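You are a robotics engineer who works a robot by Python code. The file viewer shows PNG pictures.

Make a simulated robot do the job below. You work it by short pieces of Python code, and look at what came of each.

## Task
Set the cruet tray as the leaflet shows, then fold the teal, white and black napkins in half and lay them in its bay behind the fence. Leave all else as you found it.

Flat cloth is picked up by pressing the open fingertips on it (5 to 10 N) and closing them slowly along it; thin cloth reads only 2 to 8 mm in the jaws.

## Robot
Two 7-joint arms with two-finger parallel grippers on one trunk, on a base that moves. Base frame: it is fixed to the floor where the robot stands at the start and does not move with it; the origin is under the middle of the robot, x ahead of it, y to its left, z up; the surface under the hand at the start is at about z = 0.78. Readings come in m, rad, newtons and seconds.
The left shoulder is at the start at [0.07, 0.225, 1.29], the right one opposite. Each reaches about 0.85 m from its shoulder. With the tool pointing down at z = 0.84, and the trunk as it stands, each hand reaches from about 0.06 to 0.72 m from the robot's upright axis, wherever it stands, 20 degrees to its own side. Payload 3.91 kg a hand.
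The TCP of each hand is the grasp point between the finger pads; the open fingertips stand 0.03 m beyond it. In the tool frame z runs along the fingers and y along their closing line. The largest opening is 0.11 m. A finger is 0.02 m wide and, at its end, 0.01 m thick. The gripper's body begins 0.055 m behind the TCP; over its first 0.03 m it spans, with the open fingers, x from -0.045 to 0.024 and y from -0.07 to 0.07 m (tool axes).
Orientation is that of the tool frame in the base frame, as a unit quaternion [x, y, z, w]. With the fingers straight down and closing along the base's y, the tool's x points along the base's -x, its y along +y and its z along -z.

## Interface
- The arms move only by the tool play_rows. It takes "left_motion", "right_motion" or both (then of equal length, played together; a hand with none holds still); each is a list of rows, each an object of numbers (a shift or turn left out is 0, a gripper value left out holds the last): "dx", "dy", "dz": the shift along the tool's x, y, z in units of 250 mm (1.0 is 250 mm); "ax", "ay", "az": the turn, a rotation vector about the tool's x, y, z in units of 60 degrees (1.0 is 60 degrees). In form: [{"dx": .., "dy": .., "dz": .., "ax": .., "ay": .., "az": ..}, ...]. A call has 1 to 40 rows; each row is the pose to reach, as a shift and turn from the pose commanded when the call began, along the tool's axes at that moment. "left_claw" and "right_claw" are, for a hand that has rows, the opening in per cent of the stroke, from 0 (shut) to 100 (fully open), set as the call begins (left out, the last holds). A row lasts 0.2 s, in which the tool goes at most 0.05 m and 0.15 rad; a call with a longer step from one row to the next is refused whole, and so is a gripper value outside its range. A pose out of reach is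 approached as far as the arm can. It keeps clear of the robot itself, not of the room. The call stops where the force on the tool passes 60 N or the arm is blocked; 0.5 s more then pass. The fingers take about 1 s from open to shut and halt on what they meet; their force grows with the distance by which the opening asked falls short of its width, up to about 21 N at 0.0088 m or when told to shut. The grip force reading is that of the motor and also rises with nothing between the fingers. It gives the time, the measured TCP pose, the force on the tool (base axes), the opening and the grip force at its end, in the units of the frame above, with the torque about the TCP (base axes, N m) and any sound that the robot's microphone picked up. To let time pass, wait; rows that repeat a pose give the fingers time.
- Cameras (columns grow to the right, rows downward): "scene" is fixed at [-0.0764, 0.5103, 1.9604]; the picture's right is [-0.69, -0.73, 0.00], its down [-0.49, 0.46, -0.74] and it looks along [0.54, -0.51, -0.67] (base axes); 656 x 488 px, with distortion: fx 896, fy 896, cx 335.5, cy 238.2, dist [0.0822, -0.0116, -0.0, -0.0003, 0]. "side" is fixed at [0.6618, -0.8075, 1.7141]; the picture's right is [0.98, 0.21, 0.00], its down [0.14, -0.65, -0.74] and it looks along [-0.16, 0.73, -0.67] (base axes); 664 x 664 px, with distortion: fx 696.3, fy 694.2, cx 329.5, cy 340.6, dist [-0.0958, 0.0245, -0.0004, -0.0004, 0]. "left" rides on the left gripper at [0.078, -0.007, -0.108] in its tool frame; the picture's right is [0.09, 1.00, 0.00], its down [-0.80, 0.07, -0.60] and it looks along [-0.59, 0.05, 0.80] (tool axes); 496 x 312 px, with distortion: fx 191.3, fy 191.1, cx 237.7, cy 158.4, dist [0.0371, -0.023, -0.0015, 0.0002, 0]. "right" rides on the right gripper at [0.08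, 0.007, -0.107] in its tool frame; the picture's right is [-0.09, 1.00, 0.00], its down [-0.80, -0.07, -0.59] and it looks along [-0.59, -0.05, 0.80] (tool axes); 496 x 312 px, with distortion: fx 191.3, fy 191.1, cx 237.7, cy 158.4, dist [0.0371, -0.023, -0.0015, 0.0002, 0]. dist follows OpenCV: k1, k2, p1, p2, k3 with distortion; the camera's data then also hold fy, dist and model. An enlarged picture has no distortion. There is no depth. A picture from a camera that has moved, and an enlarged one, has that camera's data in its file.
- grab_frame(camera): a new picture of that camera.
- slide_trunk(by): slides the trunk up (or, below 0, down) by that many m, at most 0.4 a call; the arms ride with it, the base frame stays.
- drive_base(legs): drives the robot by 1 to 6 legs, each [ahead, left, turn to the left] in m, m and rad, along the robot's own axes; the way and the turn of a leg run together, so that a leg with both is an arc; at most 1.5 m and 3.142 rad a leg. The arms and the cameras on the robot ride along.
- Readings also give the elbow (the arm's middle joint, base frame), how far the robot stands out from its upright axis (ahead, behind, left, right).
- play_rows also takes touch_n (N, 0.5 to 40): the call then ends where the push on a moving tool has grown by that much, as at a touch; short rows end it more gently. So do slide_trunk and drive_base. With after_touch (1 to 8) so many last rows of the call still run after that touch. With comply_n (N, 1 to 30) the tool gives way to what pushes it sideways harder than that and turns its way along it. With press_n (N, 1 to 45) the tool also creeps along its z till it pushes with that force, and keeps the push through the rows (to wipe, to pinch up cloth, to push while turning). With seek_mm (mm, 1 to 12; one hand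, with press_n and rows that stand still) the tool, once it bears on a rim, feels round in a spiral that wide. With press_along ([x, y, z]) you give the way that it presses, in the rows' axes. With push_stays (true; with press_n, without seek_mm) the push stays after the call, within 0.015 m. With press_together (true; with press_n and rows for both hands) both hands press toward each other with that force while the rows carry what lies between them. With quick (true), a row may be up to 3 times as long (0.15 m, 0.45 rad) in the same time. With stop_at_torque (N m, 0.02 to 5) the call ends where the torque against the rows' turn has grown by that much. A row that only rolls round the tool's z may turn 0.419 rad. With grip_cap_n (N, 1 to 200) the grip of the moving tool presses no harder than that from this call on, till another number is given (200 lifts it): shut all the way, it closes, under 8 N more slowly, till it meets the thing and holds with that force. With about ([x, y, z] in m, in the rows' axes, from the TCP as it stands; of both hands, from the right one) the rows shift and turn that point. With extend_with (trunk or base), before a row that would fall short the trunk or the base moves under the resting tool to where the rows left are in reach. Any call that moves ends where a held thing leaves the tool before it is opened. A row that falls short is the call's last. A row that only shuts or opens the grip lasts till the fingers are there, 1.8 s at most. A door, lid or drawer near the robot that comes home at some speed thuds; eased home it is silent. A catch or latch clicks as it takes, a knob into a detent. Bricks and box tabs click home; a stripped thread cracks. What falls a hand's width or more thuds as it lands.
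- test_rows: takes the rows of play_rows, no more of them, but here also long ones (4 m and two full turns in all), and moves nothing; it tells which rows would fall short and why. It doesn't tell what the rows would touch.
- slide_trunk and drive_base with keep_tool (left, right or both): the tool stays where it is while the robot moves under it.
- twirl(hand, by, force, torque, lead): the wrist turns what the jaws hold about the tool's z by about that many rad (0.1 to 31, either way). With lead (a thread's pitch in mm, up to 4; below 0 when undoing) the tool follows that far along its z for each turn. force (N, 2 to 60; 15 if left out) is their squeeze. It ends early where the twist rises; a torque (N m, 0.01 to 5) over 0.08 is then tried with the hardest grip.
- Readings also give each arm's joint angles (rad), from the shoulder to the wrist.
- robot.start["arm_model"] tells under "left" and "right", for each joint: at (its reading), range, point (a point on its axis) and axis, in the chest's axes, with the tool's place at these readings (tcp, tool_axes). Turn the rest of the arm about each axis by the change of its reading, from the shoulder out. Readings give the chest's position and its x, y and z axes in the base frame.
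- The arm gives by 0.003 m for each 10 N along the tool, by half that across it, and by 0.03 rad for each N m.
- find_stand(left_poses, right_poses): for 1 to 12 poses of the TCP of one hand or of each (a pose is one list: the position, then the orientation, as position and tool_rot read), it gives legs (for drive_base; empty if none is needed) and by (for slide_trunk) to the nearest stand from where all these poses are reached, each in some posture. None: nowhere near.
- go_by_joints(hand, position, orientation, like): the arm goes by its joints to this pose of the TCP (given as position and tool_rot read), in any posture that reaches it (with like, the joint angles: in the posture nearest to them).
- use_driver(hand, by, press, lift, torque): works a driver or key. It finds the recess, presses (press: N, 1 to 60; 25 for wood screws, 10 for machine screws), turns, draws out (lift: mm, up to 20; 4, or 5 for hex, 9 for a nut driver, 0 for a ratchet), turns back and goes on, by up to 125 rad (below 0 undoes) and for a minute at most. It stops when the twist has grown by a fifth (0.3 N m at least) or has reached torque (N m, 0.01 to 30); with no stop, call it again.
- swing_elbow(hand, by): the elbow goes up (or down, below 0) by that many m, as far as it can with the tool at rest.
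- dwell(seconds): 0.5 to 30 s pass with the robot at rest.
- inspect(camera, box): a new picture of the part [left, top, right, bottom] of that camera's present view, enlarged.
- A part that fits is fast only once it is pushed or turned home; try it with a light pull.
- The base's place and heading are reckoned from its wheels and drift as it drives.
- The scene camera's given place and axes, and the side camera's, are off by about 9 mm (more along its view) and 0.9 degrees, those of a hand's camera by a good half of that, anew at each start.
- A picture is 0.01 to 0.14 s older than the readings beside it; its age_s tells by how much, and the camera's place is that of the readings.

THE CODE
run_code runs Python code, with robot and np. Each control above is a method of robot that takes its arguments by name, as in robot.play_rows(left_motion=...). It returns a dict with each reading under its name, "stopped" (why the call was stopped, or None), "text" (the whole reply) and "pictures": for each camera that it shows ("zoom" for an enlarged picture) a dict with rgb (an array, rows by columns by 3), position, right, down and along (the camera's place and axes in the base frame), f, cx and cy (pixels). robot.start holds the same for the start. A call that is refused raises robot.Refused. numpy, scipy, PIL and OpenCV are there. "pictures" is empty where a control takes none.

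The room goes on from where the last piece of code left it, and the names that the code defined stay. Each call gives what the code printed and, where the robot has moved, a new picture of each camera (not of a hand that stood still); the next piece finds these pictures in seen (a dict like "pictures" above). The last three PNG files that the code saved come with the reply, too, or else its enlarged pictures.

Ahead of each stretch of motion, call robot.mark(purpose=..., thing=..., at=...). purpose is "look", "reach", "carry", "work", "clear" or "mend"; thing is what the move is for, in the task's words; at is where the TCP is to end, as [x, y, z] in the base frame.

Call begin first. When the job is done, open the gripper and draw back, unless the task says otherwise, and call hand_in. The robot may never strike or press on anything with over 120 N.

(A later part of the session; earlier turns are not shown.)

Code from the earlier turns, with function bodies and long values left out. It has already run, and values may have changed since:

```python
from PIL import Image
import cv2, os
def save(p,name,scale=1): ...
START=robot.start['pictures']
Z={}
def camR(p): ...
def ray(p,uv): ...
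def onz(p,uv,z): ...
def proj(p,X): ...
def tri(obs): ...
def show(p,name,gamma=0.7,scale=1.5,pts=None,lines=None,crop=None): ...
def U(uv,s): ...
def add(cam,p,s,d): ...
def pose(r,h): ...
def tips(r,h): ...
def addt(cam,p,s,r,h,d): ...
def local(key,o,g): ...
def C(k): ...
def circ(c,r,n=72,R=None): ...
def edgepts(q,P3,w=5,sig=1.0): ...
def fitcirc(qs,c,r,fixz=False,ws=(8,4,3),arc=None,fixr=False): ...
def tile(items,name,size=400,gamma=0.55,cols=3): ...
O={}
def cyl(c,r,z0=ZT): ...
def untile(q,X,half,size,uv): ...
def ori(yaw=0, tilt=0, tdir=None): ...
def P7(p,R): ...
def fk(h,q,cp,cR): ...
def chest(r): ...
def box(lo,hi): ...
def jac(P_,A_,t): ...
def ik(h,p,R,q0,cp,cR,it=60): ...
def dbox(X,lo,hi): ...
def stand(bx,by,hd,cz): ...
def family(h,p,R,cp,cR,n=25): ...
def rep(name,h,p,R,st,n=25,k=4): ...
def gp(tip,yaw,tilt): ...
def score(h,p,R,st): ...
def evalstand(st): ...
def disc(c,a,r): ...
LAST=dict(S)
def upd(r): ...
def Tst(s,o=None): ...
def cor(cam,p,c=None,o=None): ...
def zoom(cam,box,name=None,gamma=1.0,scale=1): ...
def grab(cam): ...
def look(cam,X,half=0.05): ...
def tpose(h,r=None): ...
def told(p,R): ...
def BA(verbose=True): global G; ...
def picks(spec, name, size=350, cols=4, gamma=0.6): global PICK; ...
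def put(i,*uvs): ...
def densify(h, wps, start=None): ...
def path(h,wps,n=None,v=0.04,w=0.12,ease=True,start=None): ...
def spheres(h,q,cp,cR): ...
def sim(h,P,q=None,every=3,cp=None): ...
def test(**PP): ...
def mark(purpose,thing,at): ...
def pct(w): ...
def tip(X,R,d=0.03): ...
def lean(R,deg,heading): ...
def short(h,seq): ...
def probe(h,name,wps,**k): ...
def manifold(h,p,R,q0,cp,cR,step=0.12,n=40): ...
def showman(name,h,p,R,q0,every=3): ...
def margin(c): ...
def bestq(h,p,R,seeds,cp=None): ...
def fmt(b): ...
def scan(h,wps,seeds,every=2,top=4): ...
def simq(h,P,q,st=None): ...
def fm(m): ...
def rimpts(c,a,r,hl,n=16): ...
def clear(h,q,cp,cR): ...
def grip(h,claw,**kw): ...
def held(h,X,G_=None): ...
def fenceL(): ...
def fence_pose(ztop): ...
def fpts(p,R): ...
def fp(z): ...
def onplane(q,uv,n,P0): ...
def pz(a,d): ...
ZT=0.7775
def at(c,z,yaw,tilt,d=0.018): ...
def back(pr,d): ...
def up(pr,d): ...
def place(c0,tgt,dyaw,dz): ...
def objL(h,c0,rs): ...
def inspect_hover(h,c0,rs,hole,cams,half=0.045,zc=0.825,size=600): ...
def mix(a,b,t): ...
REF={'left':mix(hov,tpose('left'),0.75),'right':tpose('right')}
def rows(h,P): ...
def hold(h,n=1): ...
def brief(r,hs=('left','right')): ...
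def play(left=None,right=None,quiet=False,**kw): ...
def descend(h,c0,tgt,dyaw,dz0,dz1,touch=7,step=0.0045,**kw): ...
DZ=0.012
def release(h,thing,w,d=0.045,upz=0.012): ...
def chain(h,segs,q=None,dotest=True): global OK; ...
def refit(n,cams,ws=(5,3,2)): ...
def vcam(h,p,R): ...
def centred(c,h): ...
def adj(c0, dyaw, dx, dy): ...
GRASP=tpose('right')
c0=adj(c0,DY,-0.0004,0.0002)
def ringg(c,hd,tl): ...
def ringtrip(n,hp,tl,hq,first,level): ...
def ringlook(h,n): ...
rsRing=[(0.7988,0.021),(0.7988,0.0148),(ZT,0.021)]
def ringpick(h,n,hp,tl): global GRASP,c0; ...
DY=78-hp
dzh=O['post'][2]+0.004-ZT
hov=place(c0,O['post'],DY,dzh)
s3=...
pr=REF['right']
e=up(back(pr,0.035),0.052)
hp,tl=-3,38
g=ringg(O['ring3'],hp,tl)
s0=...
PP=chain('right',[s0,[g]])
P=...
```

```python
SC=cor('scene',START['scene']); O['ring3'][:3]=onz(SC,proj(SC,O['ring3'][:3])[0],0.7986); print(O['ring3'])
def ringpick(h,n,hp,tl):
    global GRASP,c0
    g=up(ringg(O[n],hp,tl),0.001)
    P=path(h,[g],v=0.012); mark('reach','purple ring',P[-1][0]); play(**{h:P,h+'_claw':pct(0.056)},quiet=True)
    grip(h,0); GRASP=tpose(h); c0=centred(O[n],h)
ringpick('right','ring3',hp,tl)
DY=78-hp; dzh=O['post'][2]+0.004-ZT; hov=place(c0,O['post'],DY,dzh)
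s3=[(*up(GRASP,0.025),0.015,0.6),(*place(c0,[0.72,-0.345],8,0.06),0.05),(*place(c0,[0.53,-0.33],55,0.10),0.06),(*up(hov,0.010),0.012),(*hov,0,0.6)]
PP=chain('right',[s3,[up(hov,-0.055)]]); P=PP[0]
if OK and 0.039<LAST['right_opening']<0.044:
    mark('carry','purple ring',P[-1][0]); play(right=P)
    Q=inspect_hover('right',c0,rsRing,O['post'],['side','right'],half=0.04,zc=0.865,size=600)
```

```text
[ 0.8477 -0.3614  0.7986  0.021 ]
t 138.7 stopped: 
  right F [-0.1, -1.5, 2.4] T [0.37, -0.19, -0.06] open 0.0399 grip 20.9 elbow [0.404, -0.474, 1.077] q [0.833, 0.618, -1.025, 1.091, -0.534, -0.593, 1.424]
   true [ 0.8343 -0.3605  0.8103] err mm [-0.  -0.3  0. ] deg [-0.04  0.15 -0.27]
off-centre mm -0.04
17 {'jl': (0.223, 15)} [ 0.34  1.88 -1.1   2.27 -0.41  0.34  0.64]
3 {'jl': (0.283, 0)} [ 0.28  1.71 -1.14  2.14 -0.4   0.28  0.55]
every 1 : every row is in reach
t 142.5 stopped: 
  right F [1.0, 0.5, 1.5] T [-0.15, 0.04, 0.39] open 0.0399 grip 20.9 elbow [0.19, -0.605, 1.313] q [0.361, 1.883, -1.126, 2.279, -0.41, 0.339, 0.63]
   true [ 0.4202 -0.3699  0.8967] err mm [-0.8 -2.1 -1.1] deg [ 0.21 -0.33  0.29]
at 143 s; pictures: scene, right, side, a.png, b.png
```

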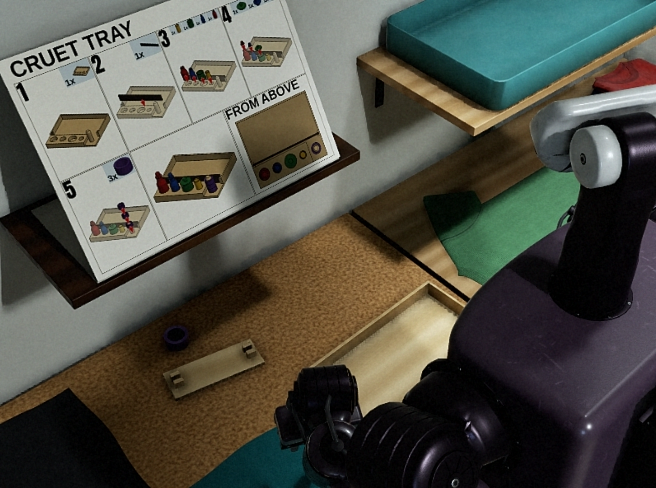

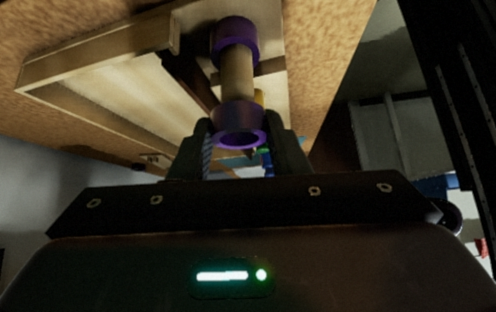

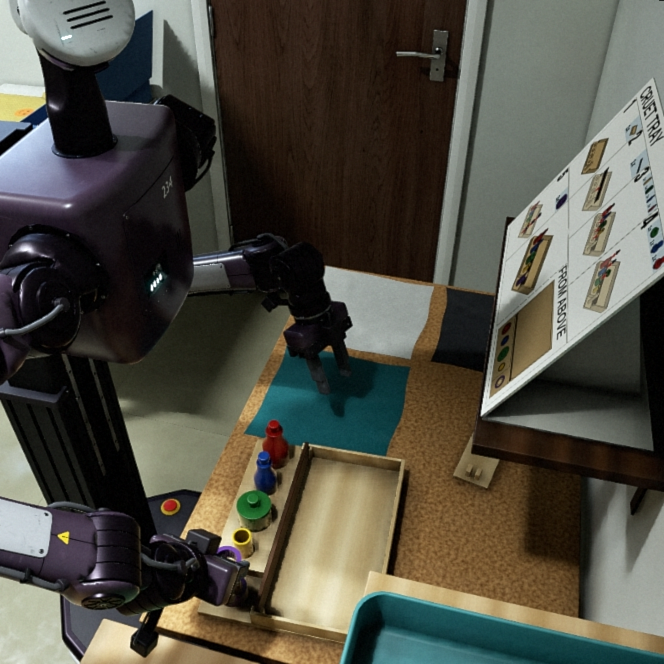

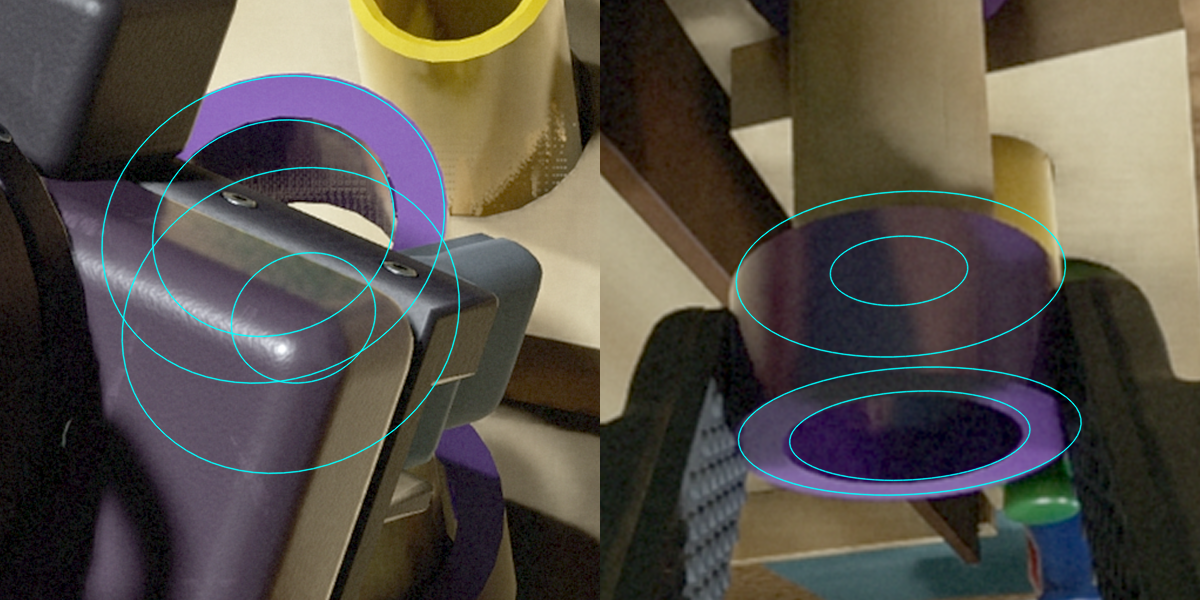

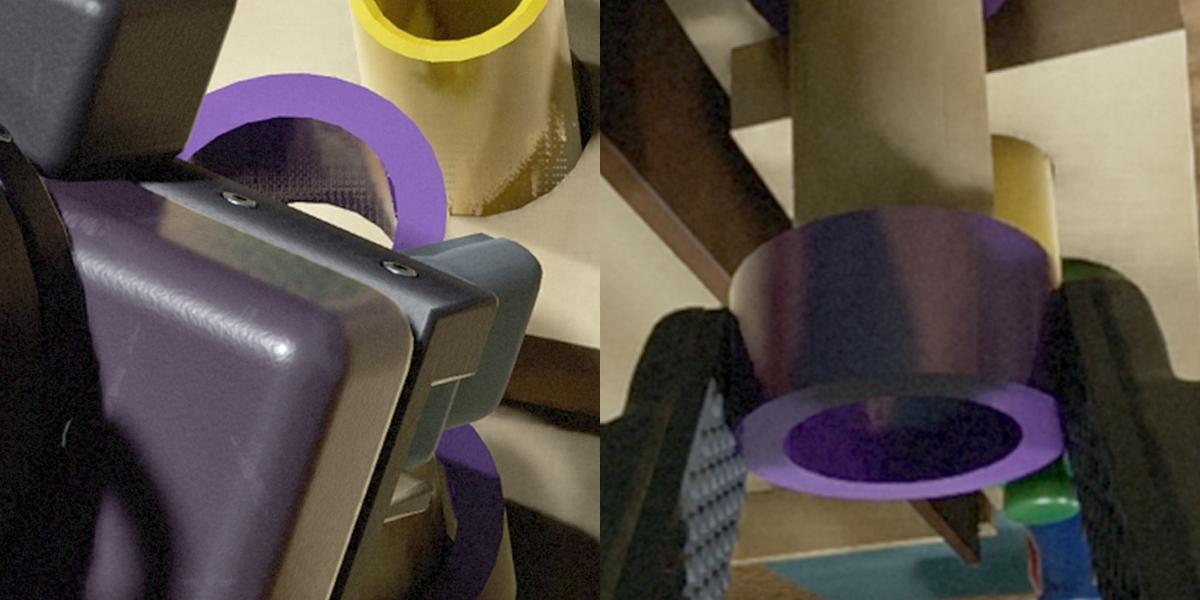

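```python
REF['right']=mix(hov,tpose('right'),0.75)
mark('carry','purple ring',place(c0,O['post'],DY,DZ+0.02)[0])
descend('right',c0,O['post'],DY,dzh-0.001,DZ+0.02-0.001,step=0.005,touch=9)
Q=inspect_hover('right',c0,rsRing,O['post'],['side','right'],half=0.05,zc=0.82,size=450)
for hp,tl,hq in ((-8,33,-40),(-8,33,-30),(0,35,-35)):
    g=ringg(O['ring1'],hp,tl); gq=ringg(O['post'],hq,tl); d=np.array([np.cos(np.radians(hp)),np.sin(np.radians(hp)),0])
    s0=[(np.array([0.60,0.03,0.89]),ori(-8,28),0.05),(g[0]-d*0.12+[0,0,0.06],ori(hp,tl),0.05),back(g,0.035)]
    s3=[(*up(g,0.028),0.015),(g[0]-d*0.13+[0,0,0.06],ori(hp,tl),0.05),(np.array([0.58,-0.14,0.915]),ori(-15,tl),0.06),(np.array([0.48,-0.32,0.915]),ori(hq+5,tl),0.04),up(gq,0.089)]
    print('--',hp,tl,hq); chain('left',[s0,[g],s3,[up(gq,0.052)]])
```

```text
t 145.4 stopped: 
  right F [1.7, -0.5, 4.3] T [-0.15, 0.12, 0.5] open 0.0399 grip 20.7 elbow [0.209, -0.614, 1.266] q [0.297, 1.716, -1.159, 2.154, -0.394, 0.265, 0.553]
   true [ 0.4214 -0.3674  0.842 ] err mm [0.4 0.4 0.7] deg [ 0.18  0.12 -0.25]
   dz now 0.0317
-- -8 33 -40
11 {'ua': (0.01, 0), 'cam': (0.008, 0), 'jl': (0.167, 0)} [ 0.57  0.07 -0.38  1.13 -0.28 -1.05  0.51]
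3 {'ua': (0.029, 2), 'jl': (0.445, 2)} [ 0.65  0.04 -0.42  0.92 -0.24 -0.93  0.49]
18 {'chest': (0.022, 17), 'ua': (-0.008, 17), 'cam': (0.025, 9), 'jl': (0.246, 17)} [ 0.45 -0.16 -1.45  1.68 -0.14 -1.48  0.98]
3 {'chest': (0.027, 0), 'ua': (-0.005, 0), 'jl': (0.256, 0)} [ 0.47 -0.13 -1.51  1.61 -0.11 -1.39  1.01]
every 1 : left hand would fall short: row 31, 32, 33, 34 (row 31: the arm would meet the robot's body; short by 0.027 m and 0.035 rad; another posture of the arm reaches the last pose; )
-- -8 33 -30
11 {'ua': (0.01, 0), 'cam': (0.008, 0), 'jl': (0.167, 0)} [ 0.57  0.07 -0.38  1.13 -0.28 -1.05  0.51]
3 {'ua': (0.029, 2), 'jl': (0.445, 2)} [ 0.65  0.04 -0.42  0.92 -0.24 -0.93  0.49]
18 {'chest': (0.013, 17), 'ua': (-0.012, 17), 'cam': (0.025, 8), 'jl': (0.196, 17)} [ 0.51 -0.21 -1.53  1.63 -0.06 -1.56  1.14]
3 {'chest': (0.018, 0), 'ua': (-0.011, 0), 'jl': (0.204, 0)} [ 0.52 -0.19 -1.58  1.56 -0.04 -1.47  1.17]
every 1 : left hand would fall short: row 30, 31, 32, 33, 34, 35, 36 (row 30: the arm would meet the robot's body; short by 0.006 m and 0.0 rad; no clear posture reaches the last pose from here; it does with the base -0.071 m ahead and -0.071 to the left; it does with t
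-- 0 35 -35
11 {'ua': (0.01, 0), 'cam': (0.008, 0), 'jl': (0.166, 0)} [ 0.59  0.12 -0.54  1.14 -0.2  -1.06  0.72]
3 {'jl': (0.483, 2)} [ 0.66  0.08 -0.57  0.94 -0.16 -0.94  0.7 ]
18 {'chest': (0.016, 17), 'ua': (-0.005, 17), 'cam': (0.029, 9), 'jl': (0.238, 17)} [ 0.52 -0.16 -1.53  1.67 -0.08 -1.5   1.09]
3 {'chest': (0.021, 0), 'ua': (-0.003, 0), 'jl': (0.246, 0)} [ 0.53 -0.15 -1.6   1.6  -0.05 -1.41  1.13]
every 1 : left hand would fall short: row 32, 33 (row 32: the arm would meet the robot's body; short by 0.012 m and 0.017 rad; another posture of the arm reaches the last pose; )
at 145 s; pictures: scene, right, side, a.png, b.png
```

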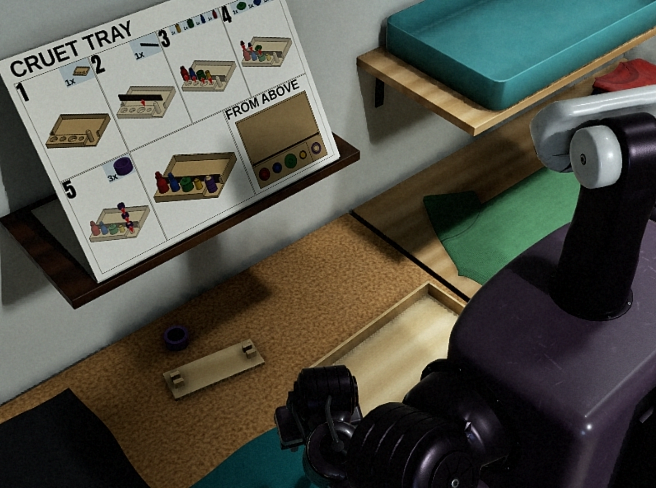

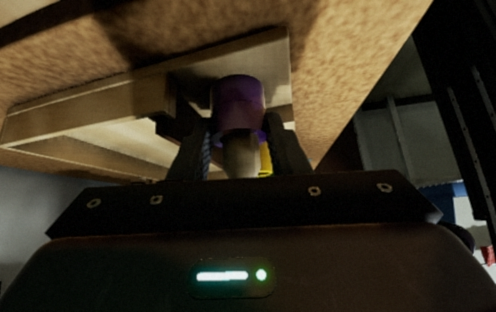

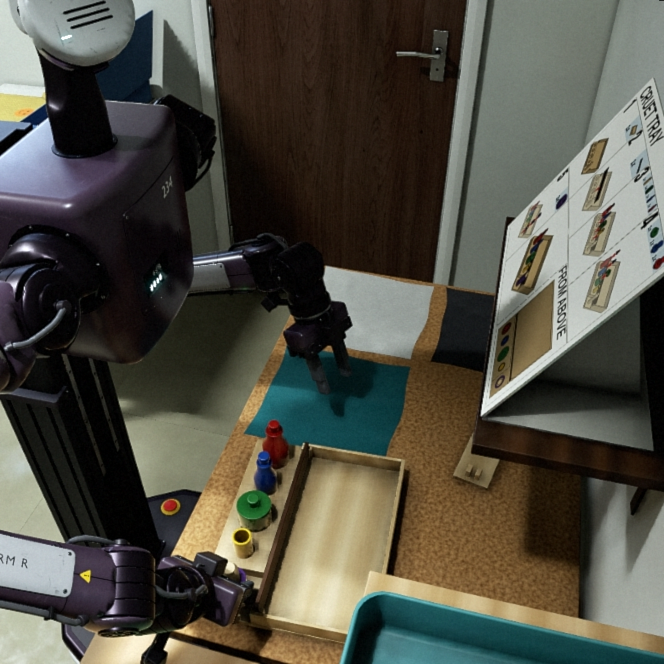

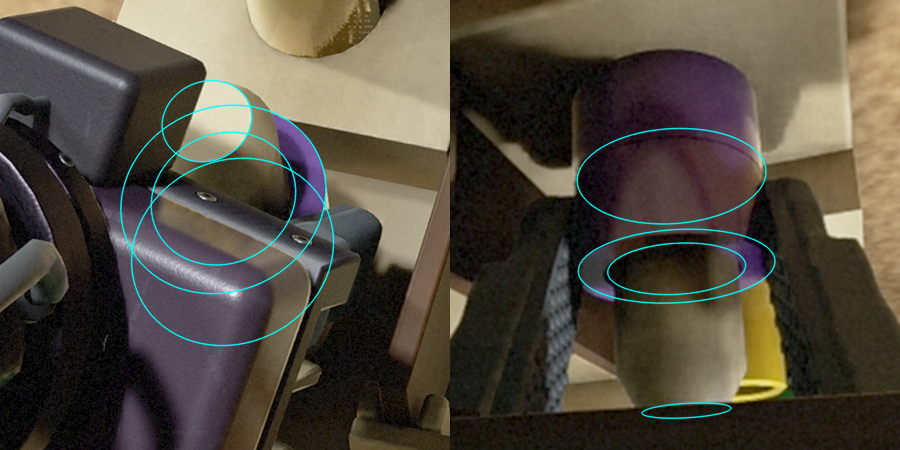

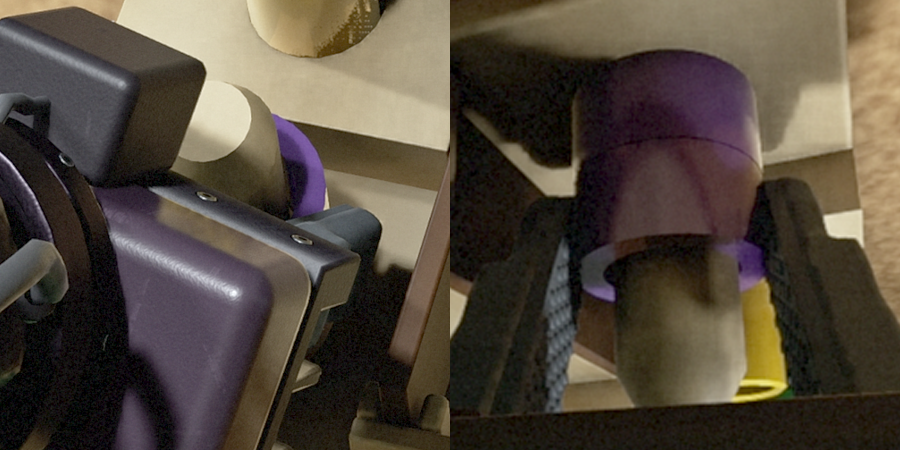

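```python
pr=REF['right']; e=up(back(pr,0.025),0.038)
for hp,tl in ((22,44),(30,44),(25,48)):
    g=ringg(O['ring1'],hp,tl); gq=ringg(O['post'],78,tl); d=np.array([np.cos(np.radians(hp)),np.sin(np.radians(hp)),0])
    s0=[(*up(back(pr,0.01),0.02),0.01,0.7),(*e,0.015,0.8),(np.array([0.53,-0.31,0.915]),ori(52,40),0.06),(g[0]-d*0.13+[0,0,0.06],ori(hp+5,tl),0.05),back(g,0.035)]
    s3=[(*up(g,0.028),0.015),(g[0]-d*0.12+[0,0,0.06],ori(hp+5,tl),0.05),(np.array([0.53,-0.32,0.91]),ori(55,tl),0.06),up(gq,0.089)]
    print('--',hp,tl); chain('right',[s0,[g],s3,[up(gq,0.052)]]); print('   cam',(g[0]+g[1].apply([0.085,0,-0.116])).round(3))
```

```text
-- 22 44
18 {'ua': (0.019, 17), 'jl': (0.24, 4)} [ 0.91  0.01 -1.16  0.85 -0.34 -0.64  1.13]
3 {'ua': (0.004, 2), 'jl': (0.234, 2)} [ 0.96 -0.17 -1.17  0.49 -0.28 -0.47  1.07]
17 {'ua': (0.009, 0), 'jl': (0.284, 0)} [ 0.28  1.87 -1.11  2.21 -0.31  0.46  0.62]
3 {'jl': (0.326, 0)} [ 0.24  1.76 -1.12  2.13 -0.32  0.42  0.55]
every 2 : every row is in reach
   cam [ 0.71  -0.051  0.832]
-- 30 44
18 {'ua': (0.022, 17), 'jl': (0.241, 4)} [ 0.92  0.04 -1.14  0.84 -0.42 -0.52  1.05]
3 {'ua': (0.006, 2), 'jl': (0.255, 2)} [ 0.98 -0.15 -1.15  0.47 -0.36 -0.35  0.97]
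17 {'ua': (0.011, 0), 'jl': (0.289, 14)} [ 0.26  1.88 -1.09  2.22 -0.3   0.46  0.62]
3 {'jl': (0.326, 0)} [ 0.21  1.76 -1.1   2.13 -0.31  0.42  0.56]
every 2 : every row is in reach
   cam [ 0.719 -0.07   0.832]
-- 25 48
18 {'ua': (0.023, 17), 'jl': (0.24, 4)} [ 0.86  0.05 -1.16  0.91 -0.25 -0.58  1.04]
3 {'tab': (0.021, 2), 'ua': (0.009, 2), 'jl': (0.289, 2)} [ 0.92 -0.11 -1.17  0.58 -0.22 -0.42  1.  ]
17 {'ua': (0.013, 0), 'jl': (0.31, 13)} [ 0.23  1.87 -1.11  2.18 -0.24  0.54  0.61]
3 {'jl': (0.365, 0)} [ 0.19  1.75 -1.12  2.09 -0.25  0.5   0.54]
every 2 : every row is in reach
   cam [ 0.711 -0.059  0.821]
at 145 s; pictures: scene, side
```

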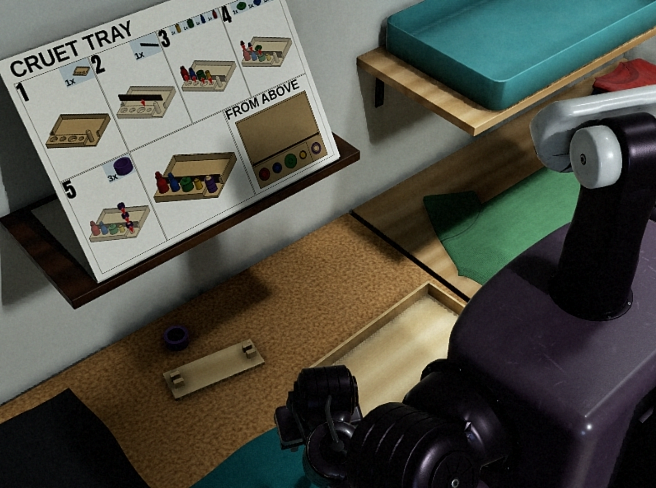

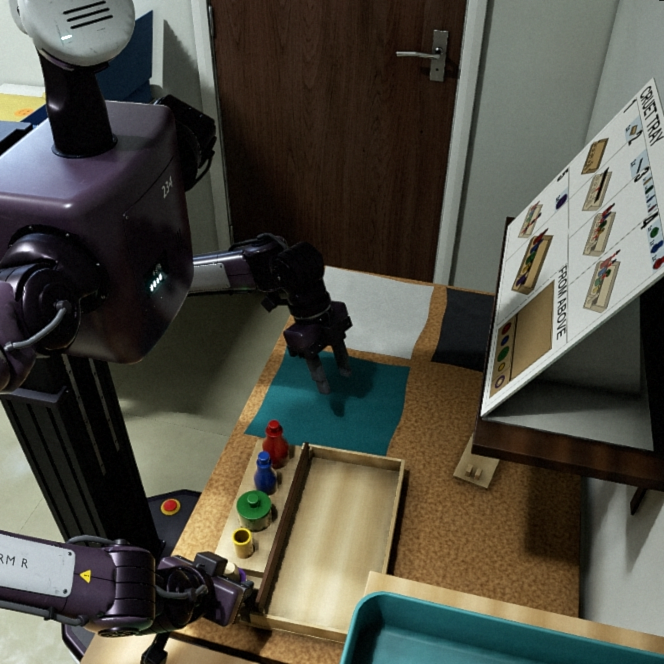

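```python
CYL=[(0.4226,-0.1168,0.021,0.895),(0.422,-0.1745,0.018,0.885),(0.4223,-0.236,0.026,0.859),(0.4225,-0.293,0.014,0.846),(0.424,-0.3547,0.014,0.861)]
BOX=[([0.465,-0.387,0.7],[0.474,-0.088,0.831]),([0.46,-0.088,0.7],[0.631,-0.081,0.819]),([0.462,-0.393,0.7],[0.633,-0.386,0.819]),([0.624,-0.39,0.7],[0.633,-0.082,0.819]),([0.38,-0.324,0.7],[0.463,-0.083,0.809]),([0.71,-0.085,0.7],[0.81,0.085,0.797])]
def dobs(X):
    d=[dbox(X,lo,hi) for lo,hi in BOX]
    for x,y,r,z in CYL:
        a=np.hypot(X[:,0]-x,X[:,1]-y)-r; b=X[:,2]-z; d.append(np.hypot(np.maximum(a,0),np.maximum(b,0))+np.minimum(np.maximum(a,b),0))
    return np.min(d,0)
BODY=np.array([[x,y,-0.055] for x in(-0.045,-0.01,0.024) for y in np.linspace(-0.07,0.07,7)])
def handclear(P,w):
    F=np.array([[x,s*(w/2+t),z] for x in(-0.01,0.01) for s in(-1,1) for t,z in((0,0.03),(0.01,0.03),(0.015,0.008),(0,0),(0.017,-0.03))])
    out={'cam':[],'body':[],'fing':[]}
    for p,R in P:
        out['cam'].append(dobs(p+R.apply([[0.085,0,-0.116]]))[0]-0.022); out['body'].append(dobs(p+R.apply(BODY)).min()); out['fing'].append(dobs(p+R.apply(F)).min())
    return {k:(round(float(min(v)),3),int(np.argmin(v))) for k,v in out.items()}
hp,tl=28,45
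g=ringg(O['ring1'],hp,tl); d=np.array([np.cos(np.radians(hp)),np.sin(np.radians(hp)),0])
s0=[(*up(back(pr,0.01),0.02),0.01,0.7),(*e,0.015,0.8),(np.array([0.53,-0.31,0.915]),ori(52,40),0.06),(g[0]-d*0.13+[0,0,0.06],ori(hp+5,tl),0.05),back(g,0.035)]
PP=chain('right',[s0,[g]]); print(handclear(PP[0],0.052),handclear(PP[1],0.056))
if OK and handclear(PP[0],0.052)['cam'][0]>0.008:
    mark('clear','purple ring',e[0]); grip('right',pct(0.051),quiet=True)
    P=path('right',s0); mark('reach','purple ring',P[-1][0]); play(right=P)
    Xg=O['post'][:3]-[0,0,0.04]
    tile([ringlook('right','ring1'),(look('side',Xg,0.06),Xg,0.05,[circ([*Xg[:2],0.8308],0.021)])],'a.png',size=600,gamma=0.5)
```

```text
18 {'ua': (0.022, 17), 'jl': (0.241, 4)} [ 0.9   0.04 -1.14  0.86 -0.37 -0.55  1.05]
3 {'ua': (0.007, 2), 'jl': (0.266, 2)} [ 0.96 -0.14 -1.15  0.51 -0.32 -0.39  0.99]
every 1 : every row is in reach
{'cam': (0.034, 15), 'body': (0.051, 0), 'fing': (0.007, 0)} {'cam': (0.011, 2), 'body': (0.033, 2), 'fing': (0.007, 1)}
t 151.0 stopped: 
  right F [-1.1, 0.1, 0.9] T [0.08, -0.28, 0.04] open 0.0511 grip 0.0 elbow [0.447, -0.312, 1.058] q [0.888, 0.054, -1.143, 0.899, -0.358, -0.569, 1.049]
   true [ 0.8192 -0.0107  0.831 ] err mm [-0.3  0.1 -1.5] deg [-0.2  -0.14 -0.02]
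at 151 s; pictures: scene, right, side, a.png
```

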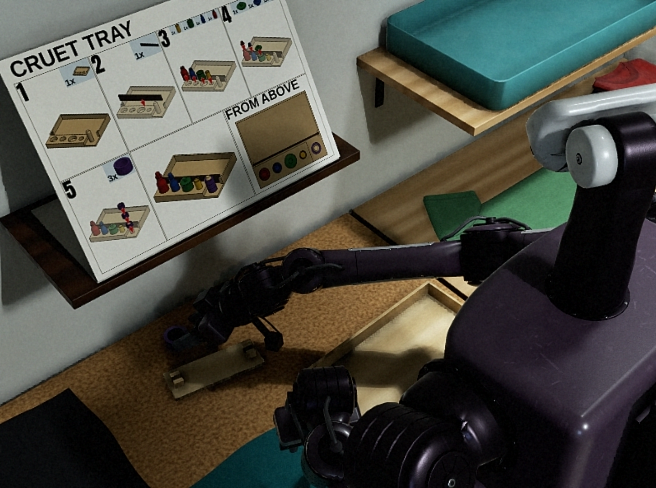

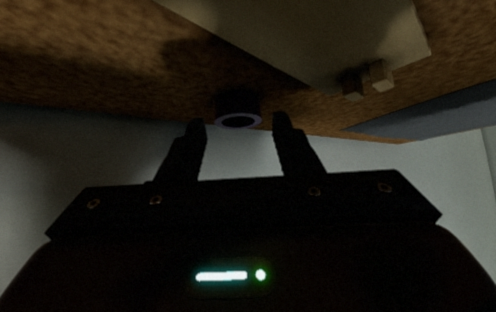

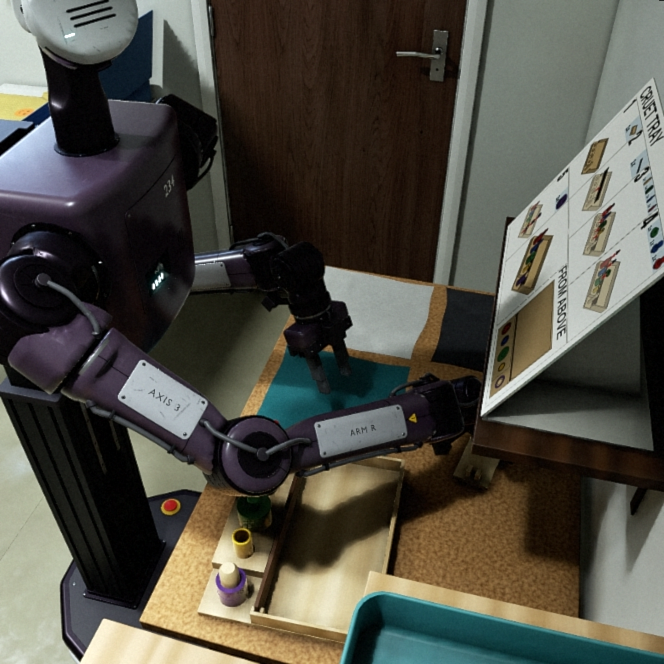

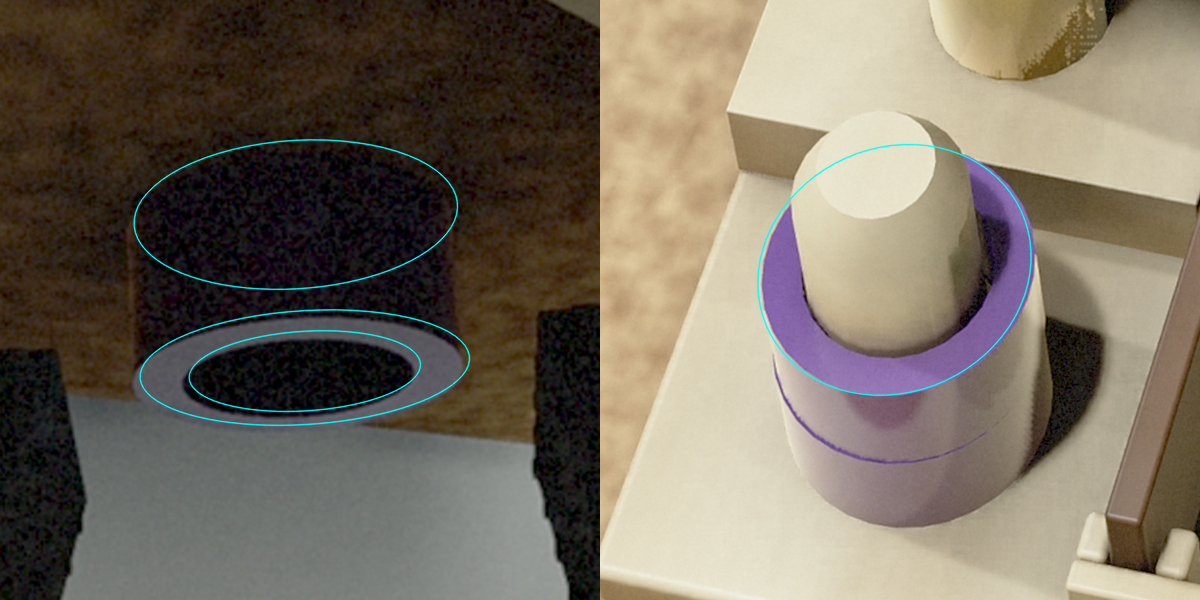

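```python
ringpick('right','ring1',hp,tl)
DY=78-hp; dzh=O['post'][2]+0.004-ZT; hov=place(c0,O['post'],DY,dzh)
s3=[(*up(GRASP,0.03),0.015,0.6),(*place(c0,[0.75,-0.07],5,0.062),0.05),(*place(c0,[0.54,-0.31],30,0.10),0.06),(*up(hov,0.010),0.012),(*hov,0,0.6)]
PP=chain('right',[s3,[up(hov,-0.035)]]); P=PP[0]; hc=handclear(P,0.042); print(hc)
if OK and 0.039<LAST['right_opening']<0.044 and hc['cam'][0]>0.01:
    mark('carry','purple ring',P[-1][0]); play(right=P)
    Q=inspect_hover('right',c0,rsRing,O['post'],['side','right'],half=0.04,zc=0.865,size=600)
```

```text
t 153.8 stopped: 
  right F [0.6, -0.6, 1.5] T [0.32, -0.36, 0.26] open 0.0409 grip 21.3 elbow [0.453, -0.264, 1.074] q [0.944, -0.106, -1.147, 0.576, -0.314, -0.424, 0.984]
   true [0.8415 0.0008 0.8086] err mm [ 0.4 -0.3 -0.3] deg [-0.11  0.04  0.  ]
off-centre mm 0.12
18 {'ua': (0.011, 0), 'jl': (0.291, 16)} [ 0.22  1.88 -1.09  2.2  -0.26  0.48  0.61]
3 {'jl': (0.337, 0)} [ 0.18  1.77 -1.1   2.12 -0.27  0.45  0.55]
every 1 : every row is in reach
{'cam': (0.022, 0), 'body': (0.044, 0), 'fing': (0.01, 17)}
t 158.5 stopped: 
  right F [1.8, -1.7, -0.1] T [0.13, 0.03, 0.59] open 0.0409 grip 21.0 elbow [0.194, -0.606, 1.311] q [0.318, 1.868, -1.155, 2.211, -0.305, 0.469, 0.595]
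   true [ 0.4212 -0.3708  0.8958] err mm [ 0.6 -1.  -0.3] deg [0.14 0.03 0.23]
at 159 s; pictures: scene, right, side, a.png, b.png
```

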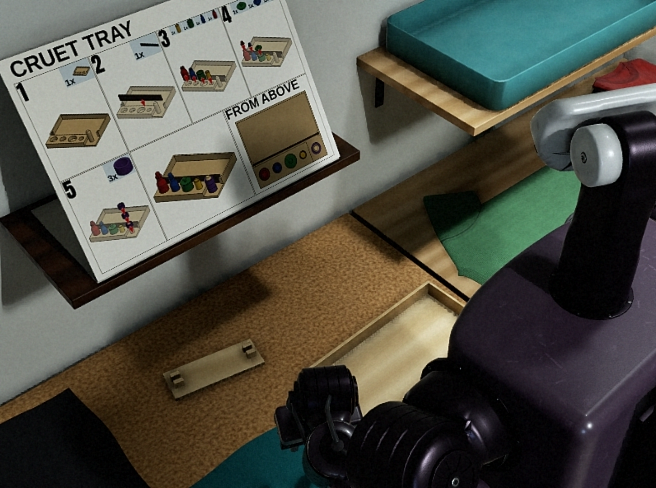

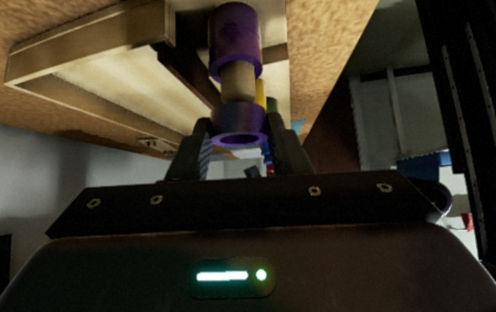

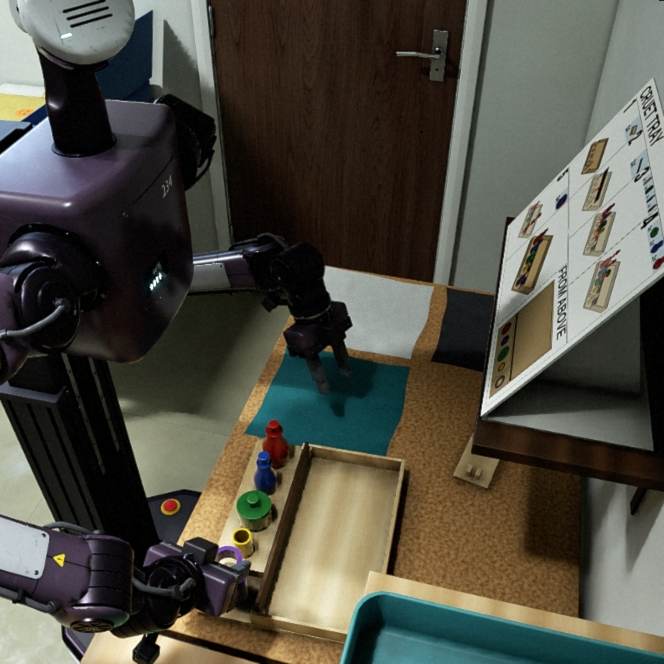

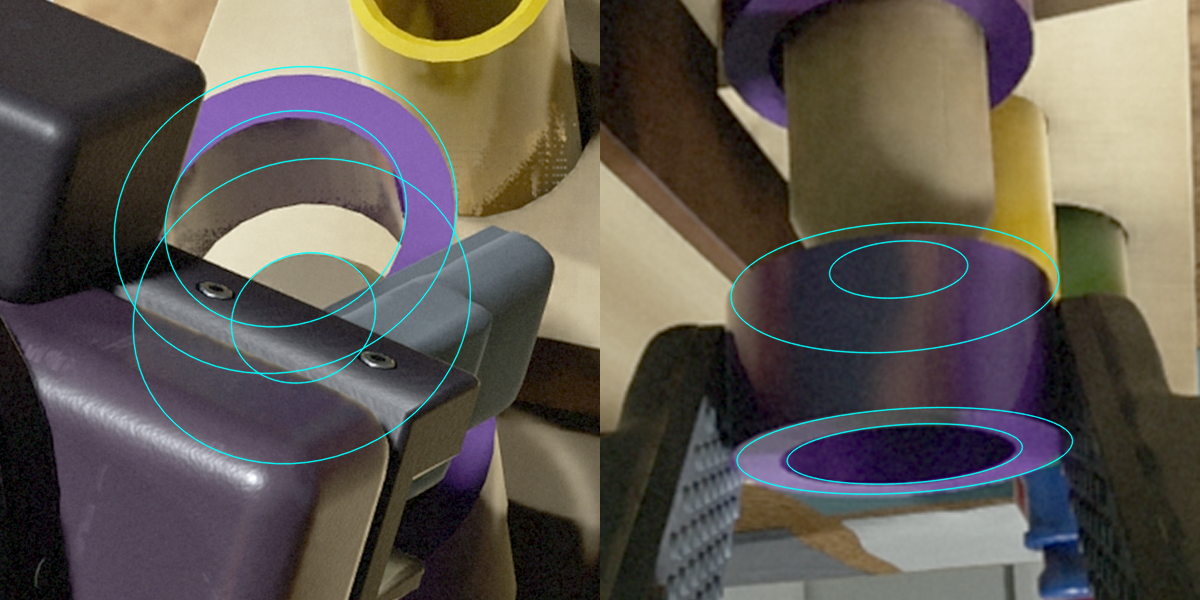

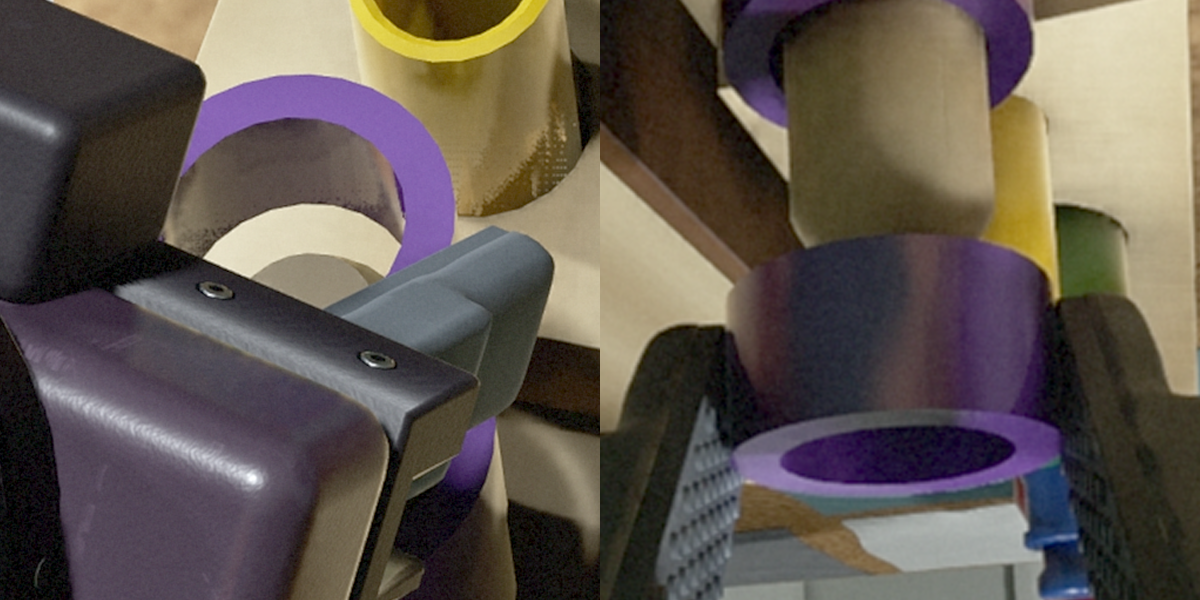

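```python
REF['right']=mix(hov,tpose('right'),0.75)
c0=adj(c0,DY,-0.0001,-0.001)
mark('carry','purple ring',place(c0,O['post'],DY,DZ+0.04)[0])
descend('right',c0,O['post'],DY,dzh,DZ+0.04-0.001,step=0.005,touch=9)
Q=inspect_hover('right',c0,rsRing,O['post'],['side','right'],half=0.05,zc=0.835,size=450)
```

```text
t 160.7 stopped: 
  right F [0.9, -1.1, 3.4] T [-0.05, 0.09, 0.46] open 0.0409 grip 20.9 elbow [0.206, -0.612, 1.28] q [0.278, 1.758, -1.173, 2.129, -0.304, 0.433, 0.539]
   true [ 0.4213 -0.3691  0.8605] err mm [ 0.6 -0.3  0.9] deg [ 0.31 -0.02  0.31]
   dz now 0.0519
at 161 s; pictures: scene, right, side, a.png, b.png
```

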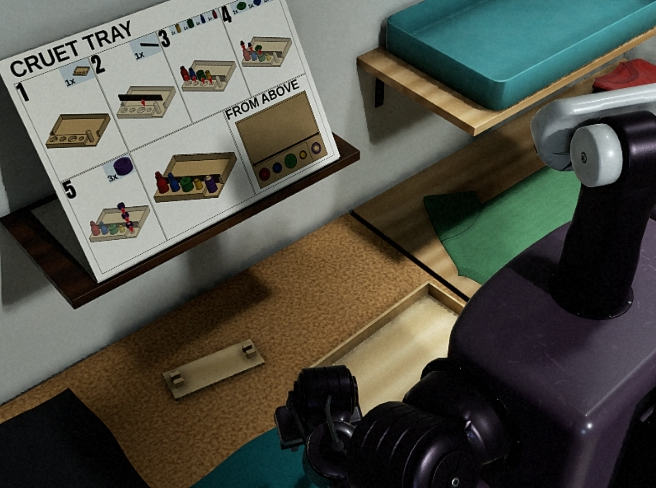

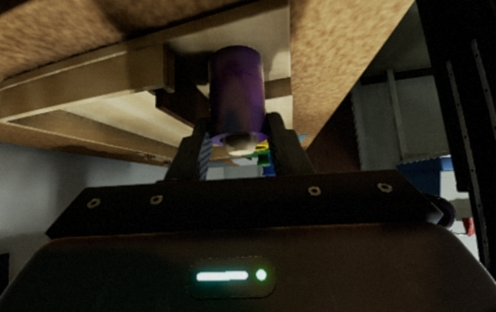

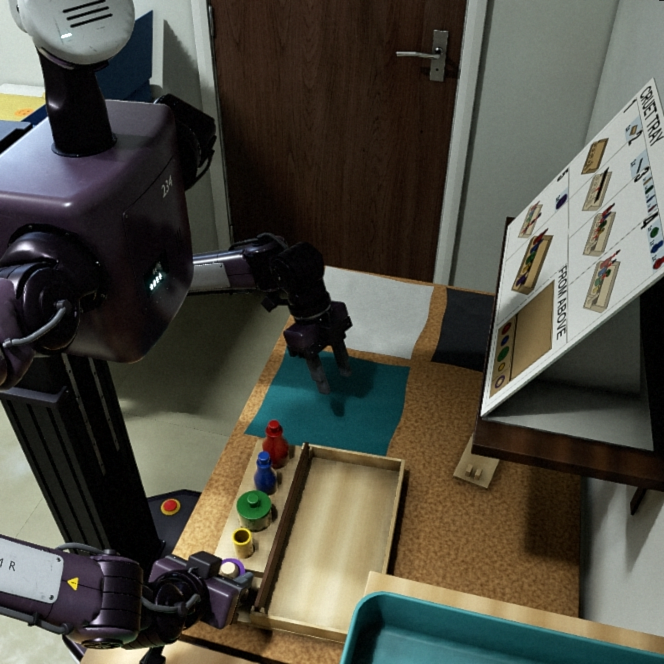

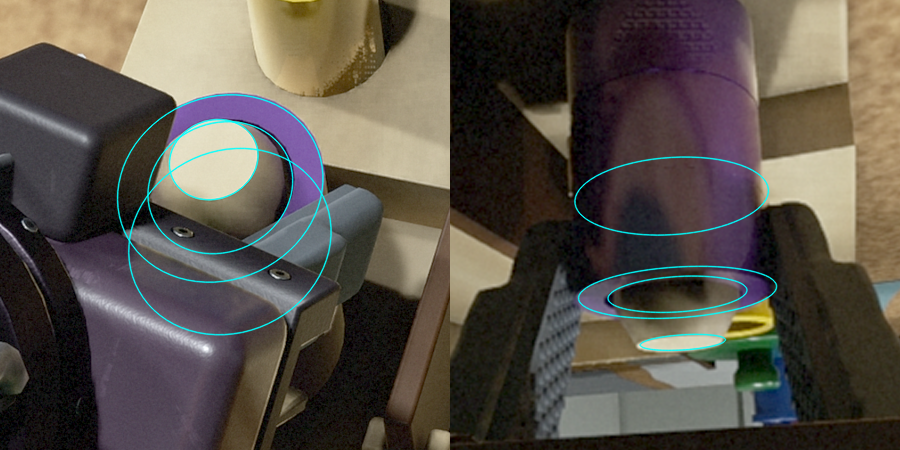

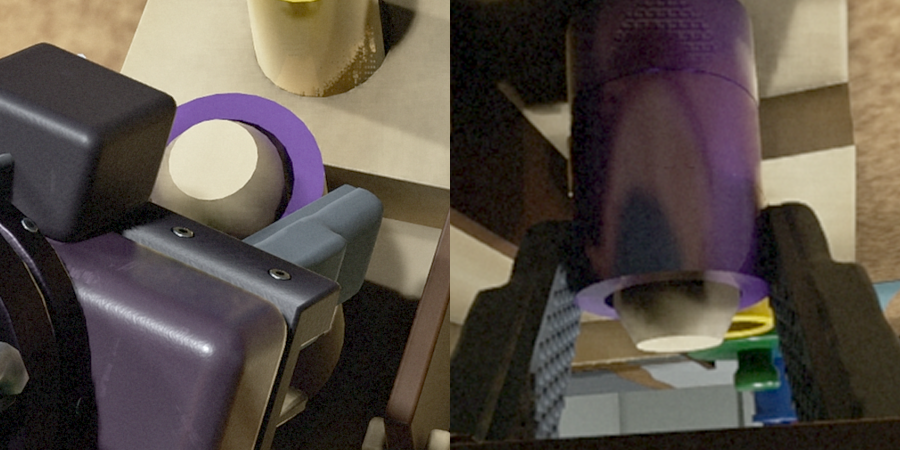

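```python
def ortho(qs,x0,x1,y0,y1,z,name,ppm=2000,gamma=0.6,lines=[],grid=0.05):
    # top view: up = +x, left = +y
    xs=np.arange(x1,x0,-1/ppm); ys=np.arange(y1,y0,-1/ppm); Y,X=np.meshgrid(ys,xs); P=np.c_[X.ravel(),Y.ravel(),np.full(X.size,z)]; ims=[]
    for q in qs:
        uv=proj(q,P); uv[((P-q['position'])@q['along'])<0.02]=-10; uv=uv.reshape(*X.shape,2).astype(np.float32)
        a=(255*(np.asarray(q['rgb'])/255.)**gamma).astype(np.uint8); a=cv2.remap(a,uv[...,0],uv[...,1],cv2.INTER_CUBIC)
        if grid:
            for gx in np.arange(np.ceil(x0/grid)*grid,x1,grid):
                for gy in np.arange(np.ceil(y0/grid)*grid,y1,grid): cv2.drawMarker(a,(int(round((y1-gy)*ppm)),int(round((x1-gx)*ppm))),(255,255,0),cv2.MARKER_CROSS,5,1)
                cv2.putText(a,f'{gx:.2f}',(2,int((x1-gx)*ppm)),0,0.4,(255,255,0),1)
            for gy in np.arange(np.ceil(y0/grid)*grid,y1,grid): cv2.putText(a,f'{gy:.2f}',(int((y1-gy)*ppm)-14,12),0,0.4,(255,255,0),1)
        for L in lines:
            L=np.array(L); cv2.polylines(a,[np.round(np.c_[(y1-L[:,1])*ppm,(x1-L[:,0])*ppm]*16).astype(np.int32)],False,(255,0,255),1,cv2.LINE_AA,4)
        ims.append(a)
    Image.fromarray(np.hstack(ims)).save(name); return ims
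ortho([cor('side',Z['d_c']),cor('left',Z['l1'])],0.3,0.93,-0.1,0.5,0.779,'a.png',ppm=1400)
q=look('scene',[0.8,0.3,0.779],0.16); ortho([q,cor('scene',START['scene'])],0.6,0.95,0.15,0.5,0.779,'b.png',gamma=0.45)
def showman(name,h,p,R,seeds,st,every=3):
    print(name,h)
    for q0 in seeds:
        M=manifold(h,np.array(p,float),R,q0,*st,step=0.2,n=25)
        for q in M[::every]:
            c=clear(h,q,*st); print('  ',fk(h,q,*st)[0][3].round(2),q.round(2),' '.join(f'{k}={v:.3f}' for k,v in c.items() if v<0.03 or k=='jl'))
        print('   .')
st=stand(0.0,0.064,0,1.29)
for z in (0.809,0.98):
  for x in (0.475,0.6):
    showman(f'x{x} z{z}','left',[x,0.164,z],ori(-90),[[0.9,1.0,-1.4,1.8,-0.9,-0.2,1.0]],st,4)
```

```text
x0.475 z0.809 left
   [0.28 0.38 1.1 ] [ 0.8   0.36 -1.08  1.22 -1.44 -0.71  0.64] jl=0.030
   [0.32 0.39 1.16] [ 1.09  0.4  -1.56  1.29 -1.26 -0.37  0.82] jl=0.209
   [0.35 0.37 1.23] [ 1.4   0.32 -2.09  1.36 -0.98 -0.04  1.08] jl=0.476
   [0.37 0.31 1.3 ] [ 1.64  0.11 -2.54  1.43 -0.63  0.19  1.38] jl=0.030
   .
x0.6 z0.809 left
   [0.34 0.22 1.18] [ 1.2  -0.16 -1.82  0.15 -1.18  0.12  0.38] ua=0.012 jl=0.114
   .
x0.475 z0.98 left
   [0.34 0.41 1.29] [ 1.58  0.48 -1.74  1.64 -1.41 -0.    1.16] jl=0.053
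   [0.34 0.38 1.38] [ 1.93  0.36 -2.22  1.72 -1.02  0.27  1.33] jl=0.350
   .
x0.6 z0.98 left
   [0.36 0.33 1.28] [ 1.55  0.18 -1.73  0.89 -1.44  0.08  0.71] jl=0.030
   [0.36 0.31 1.34] [ 1.77  0.12 -2.21  1.04 -1.12  0.47  0.97] jl=0.348
   .
at 161 s; pictures: a.png, b.png
```

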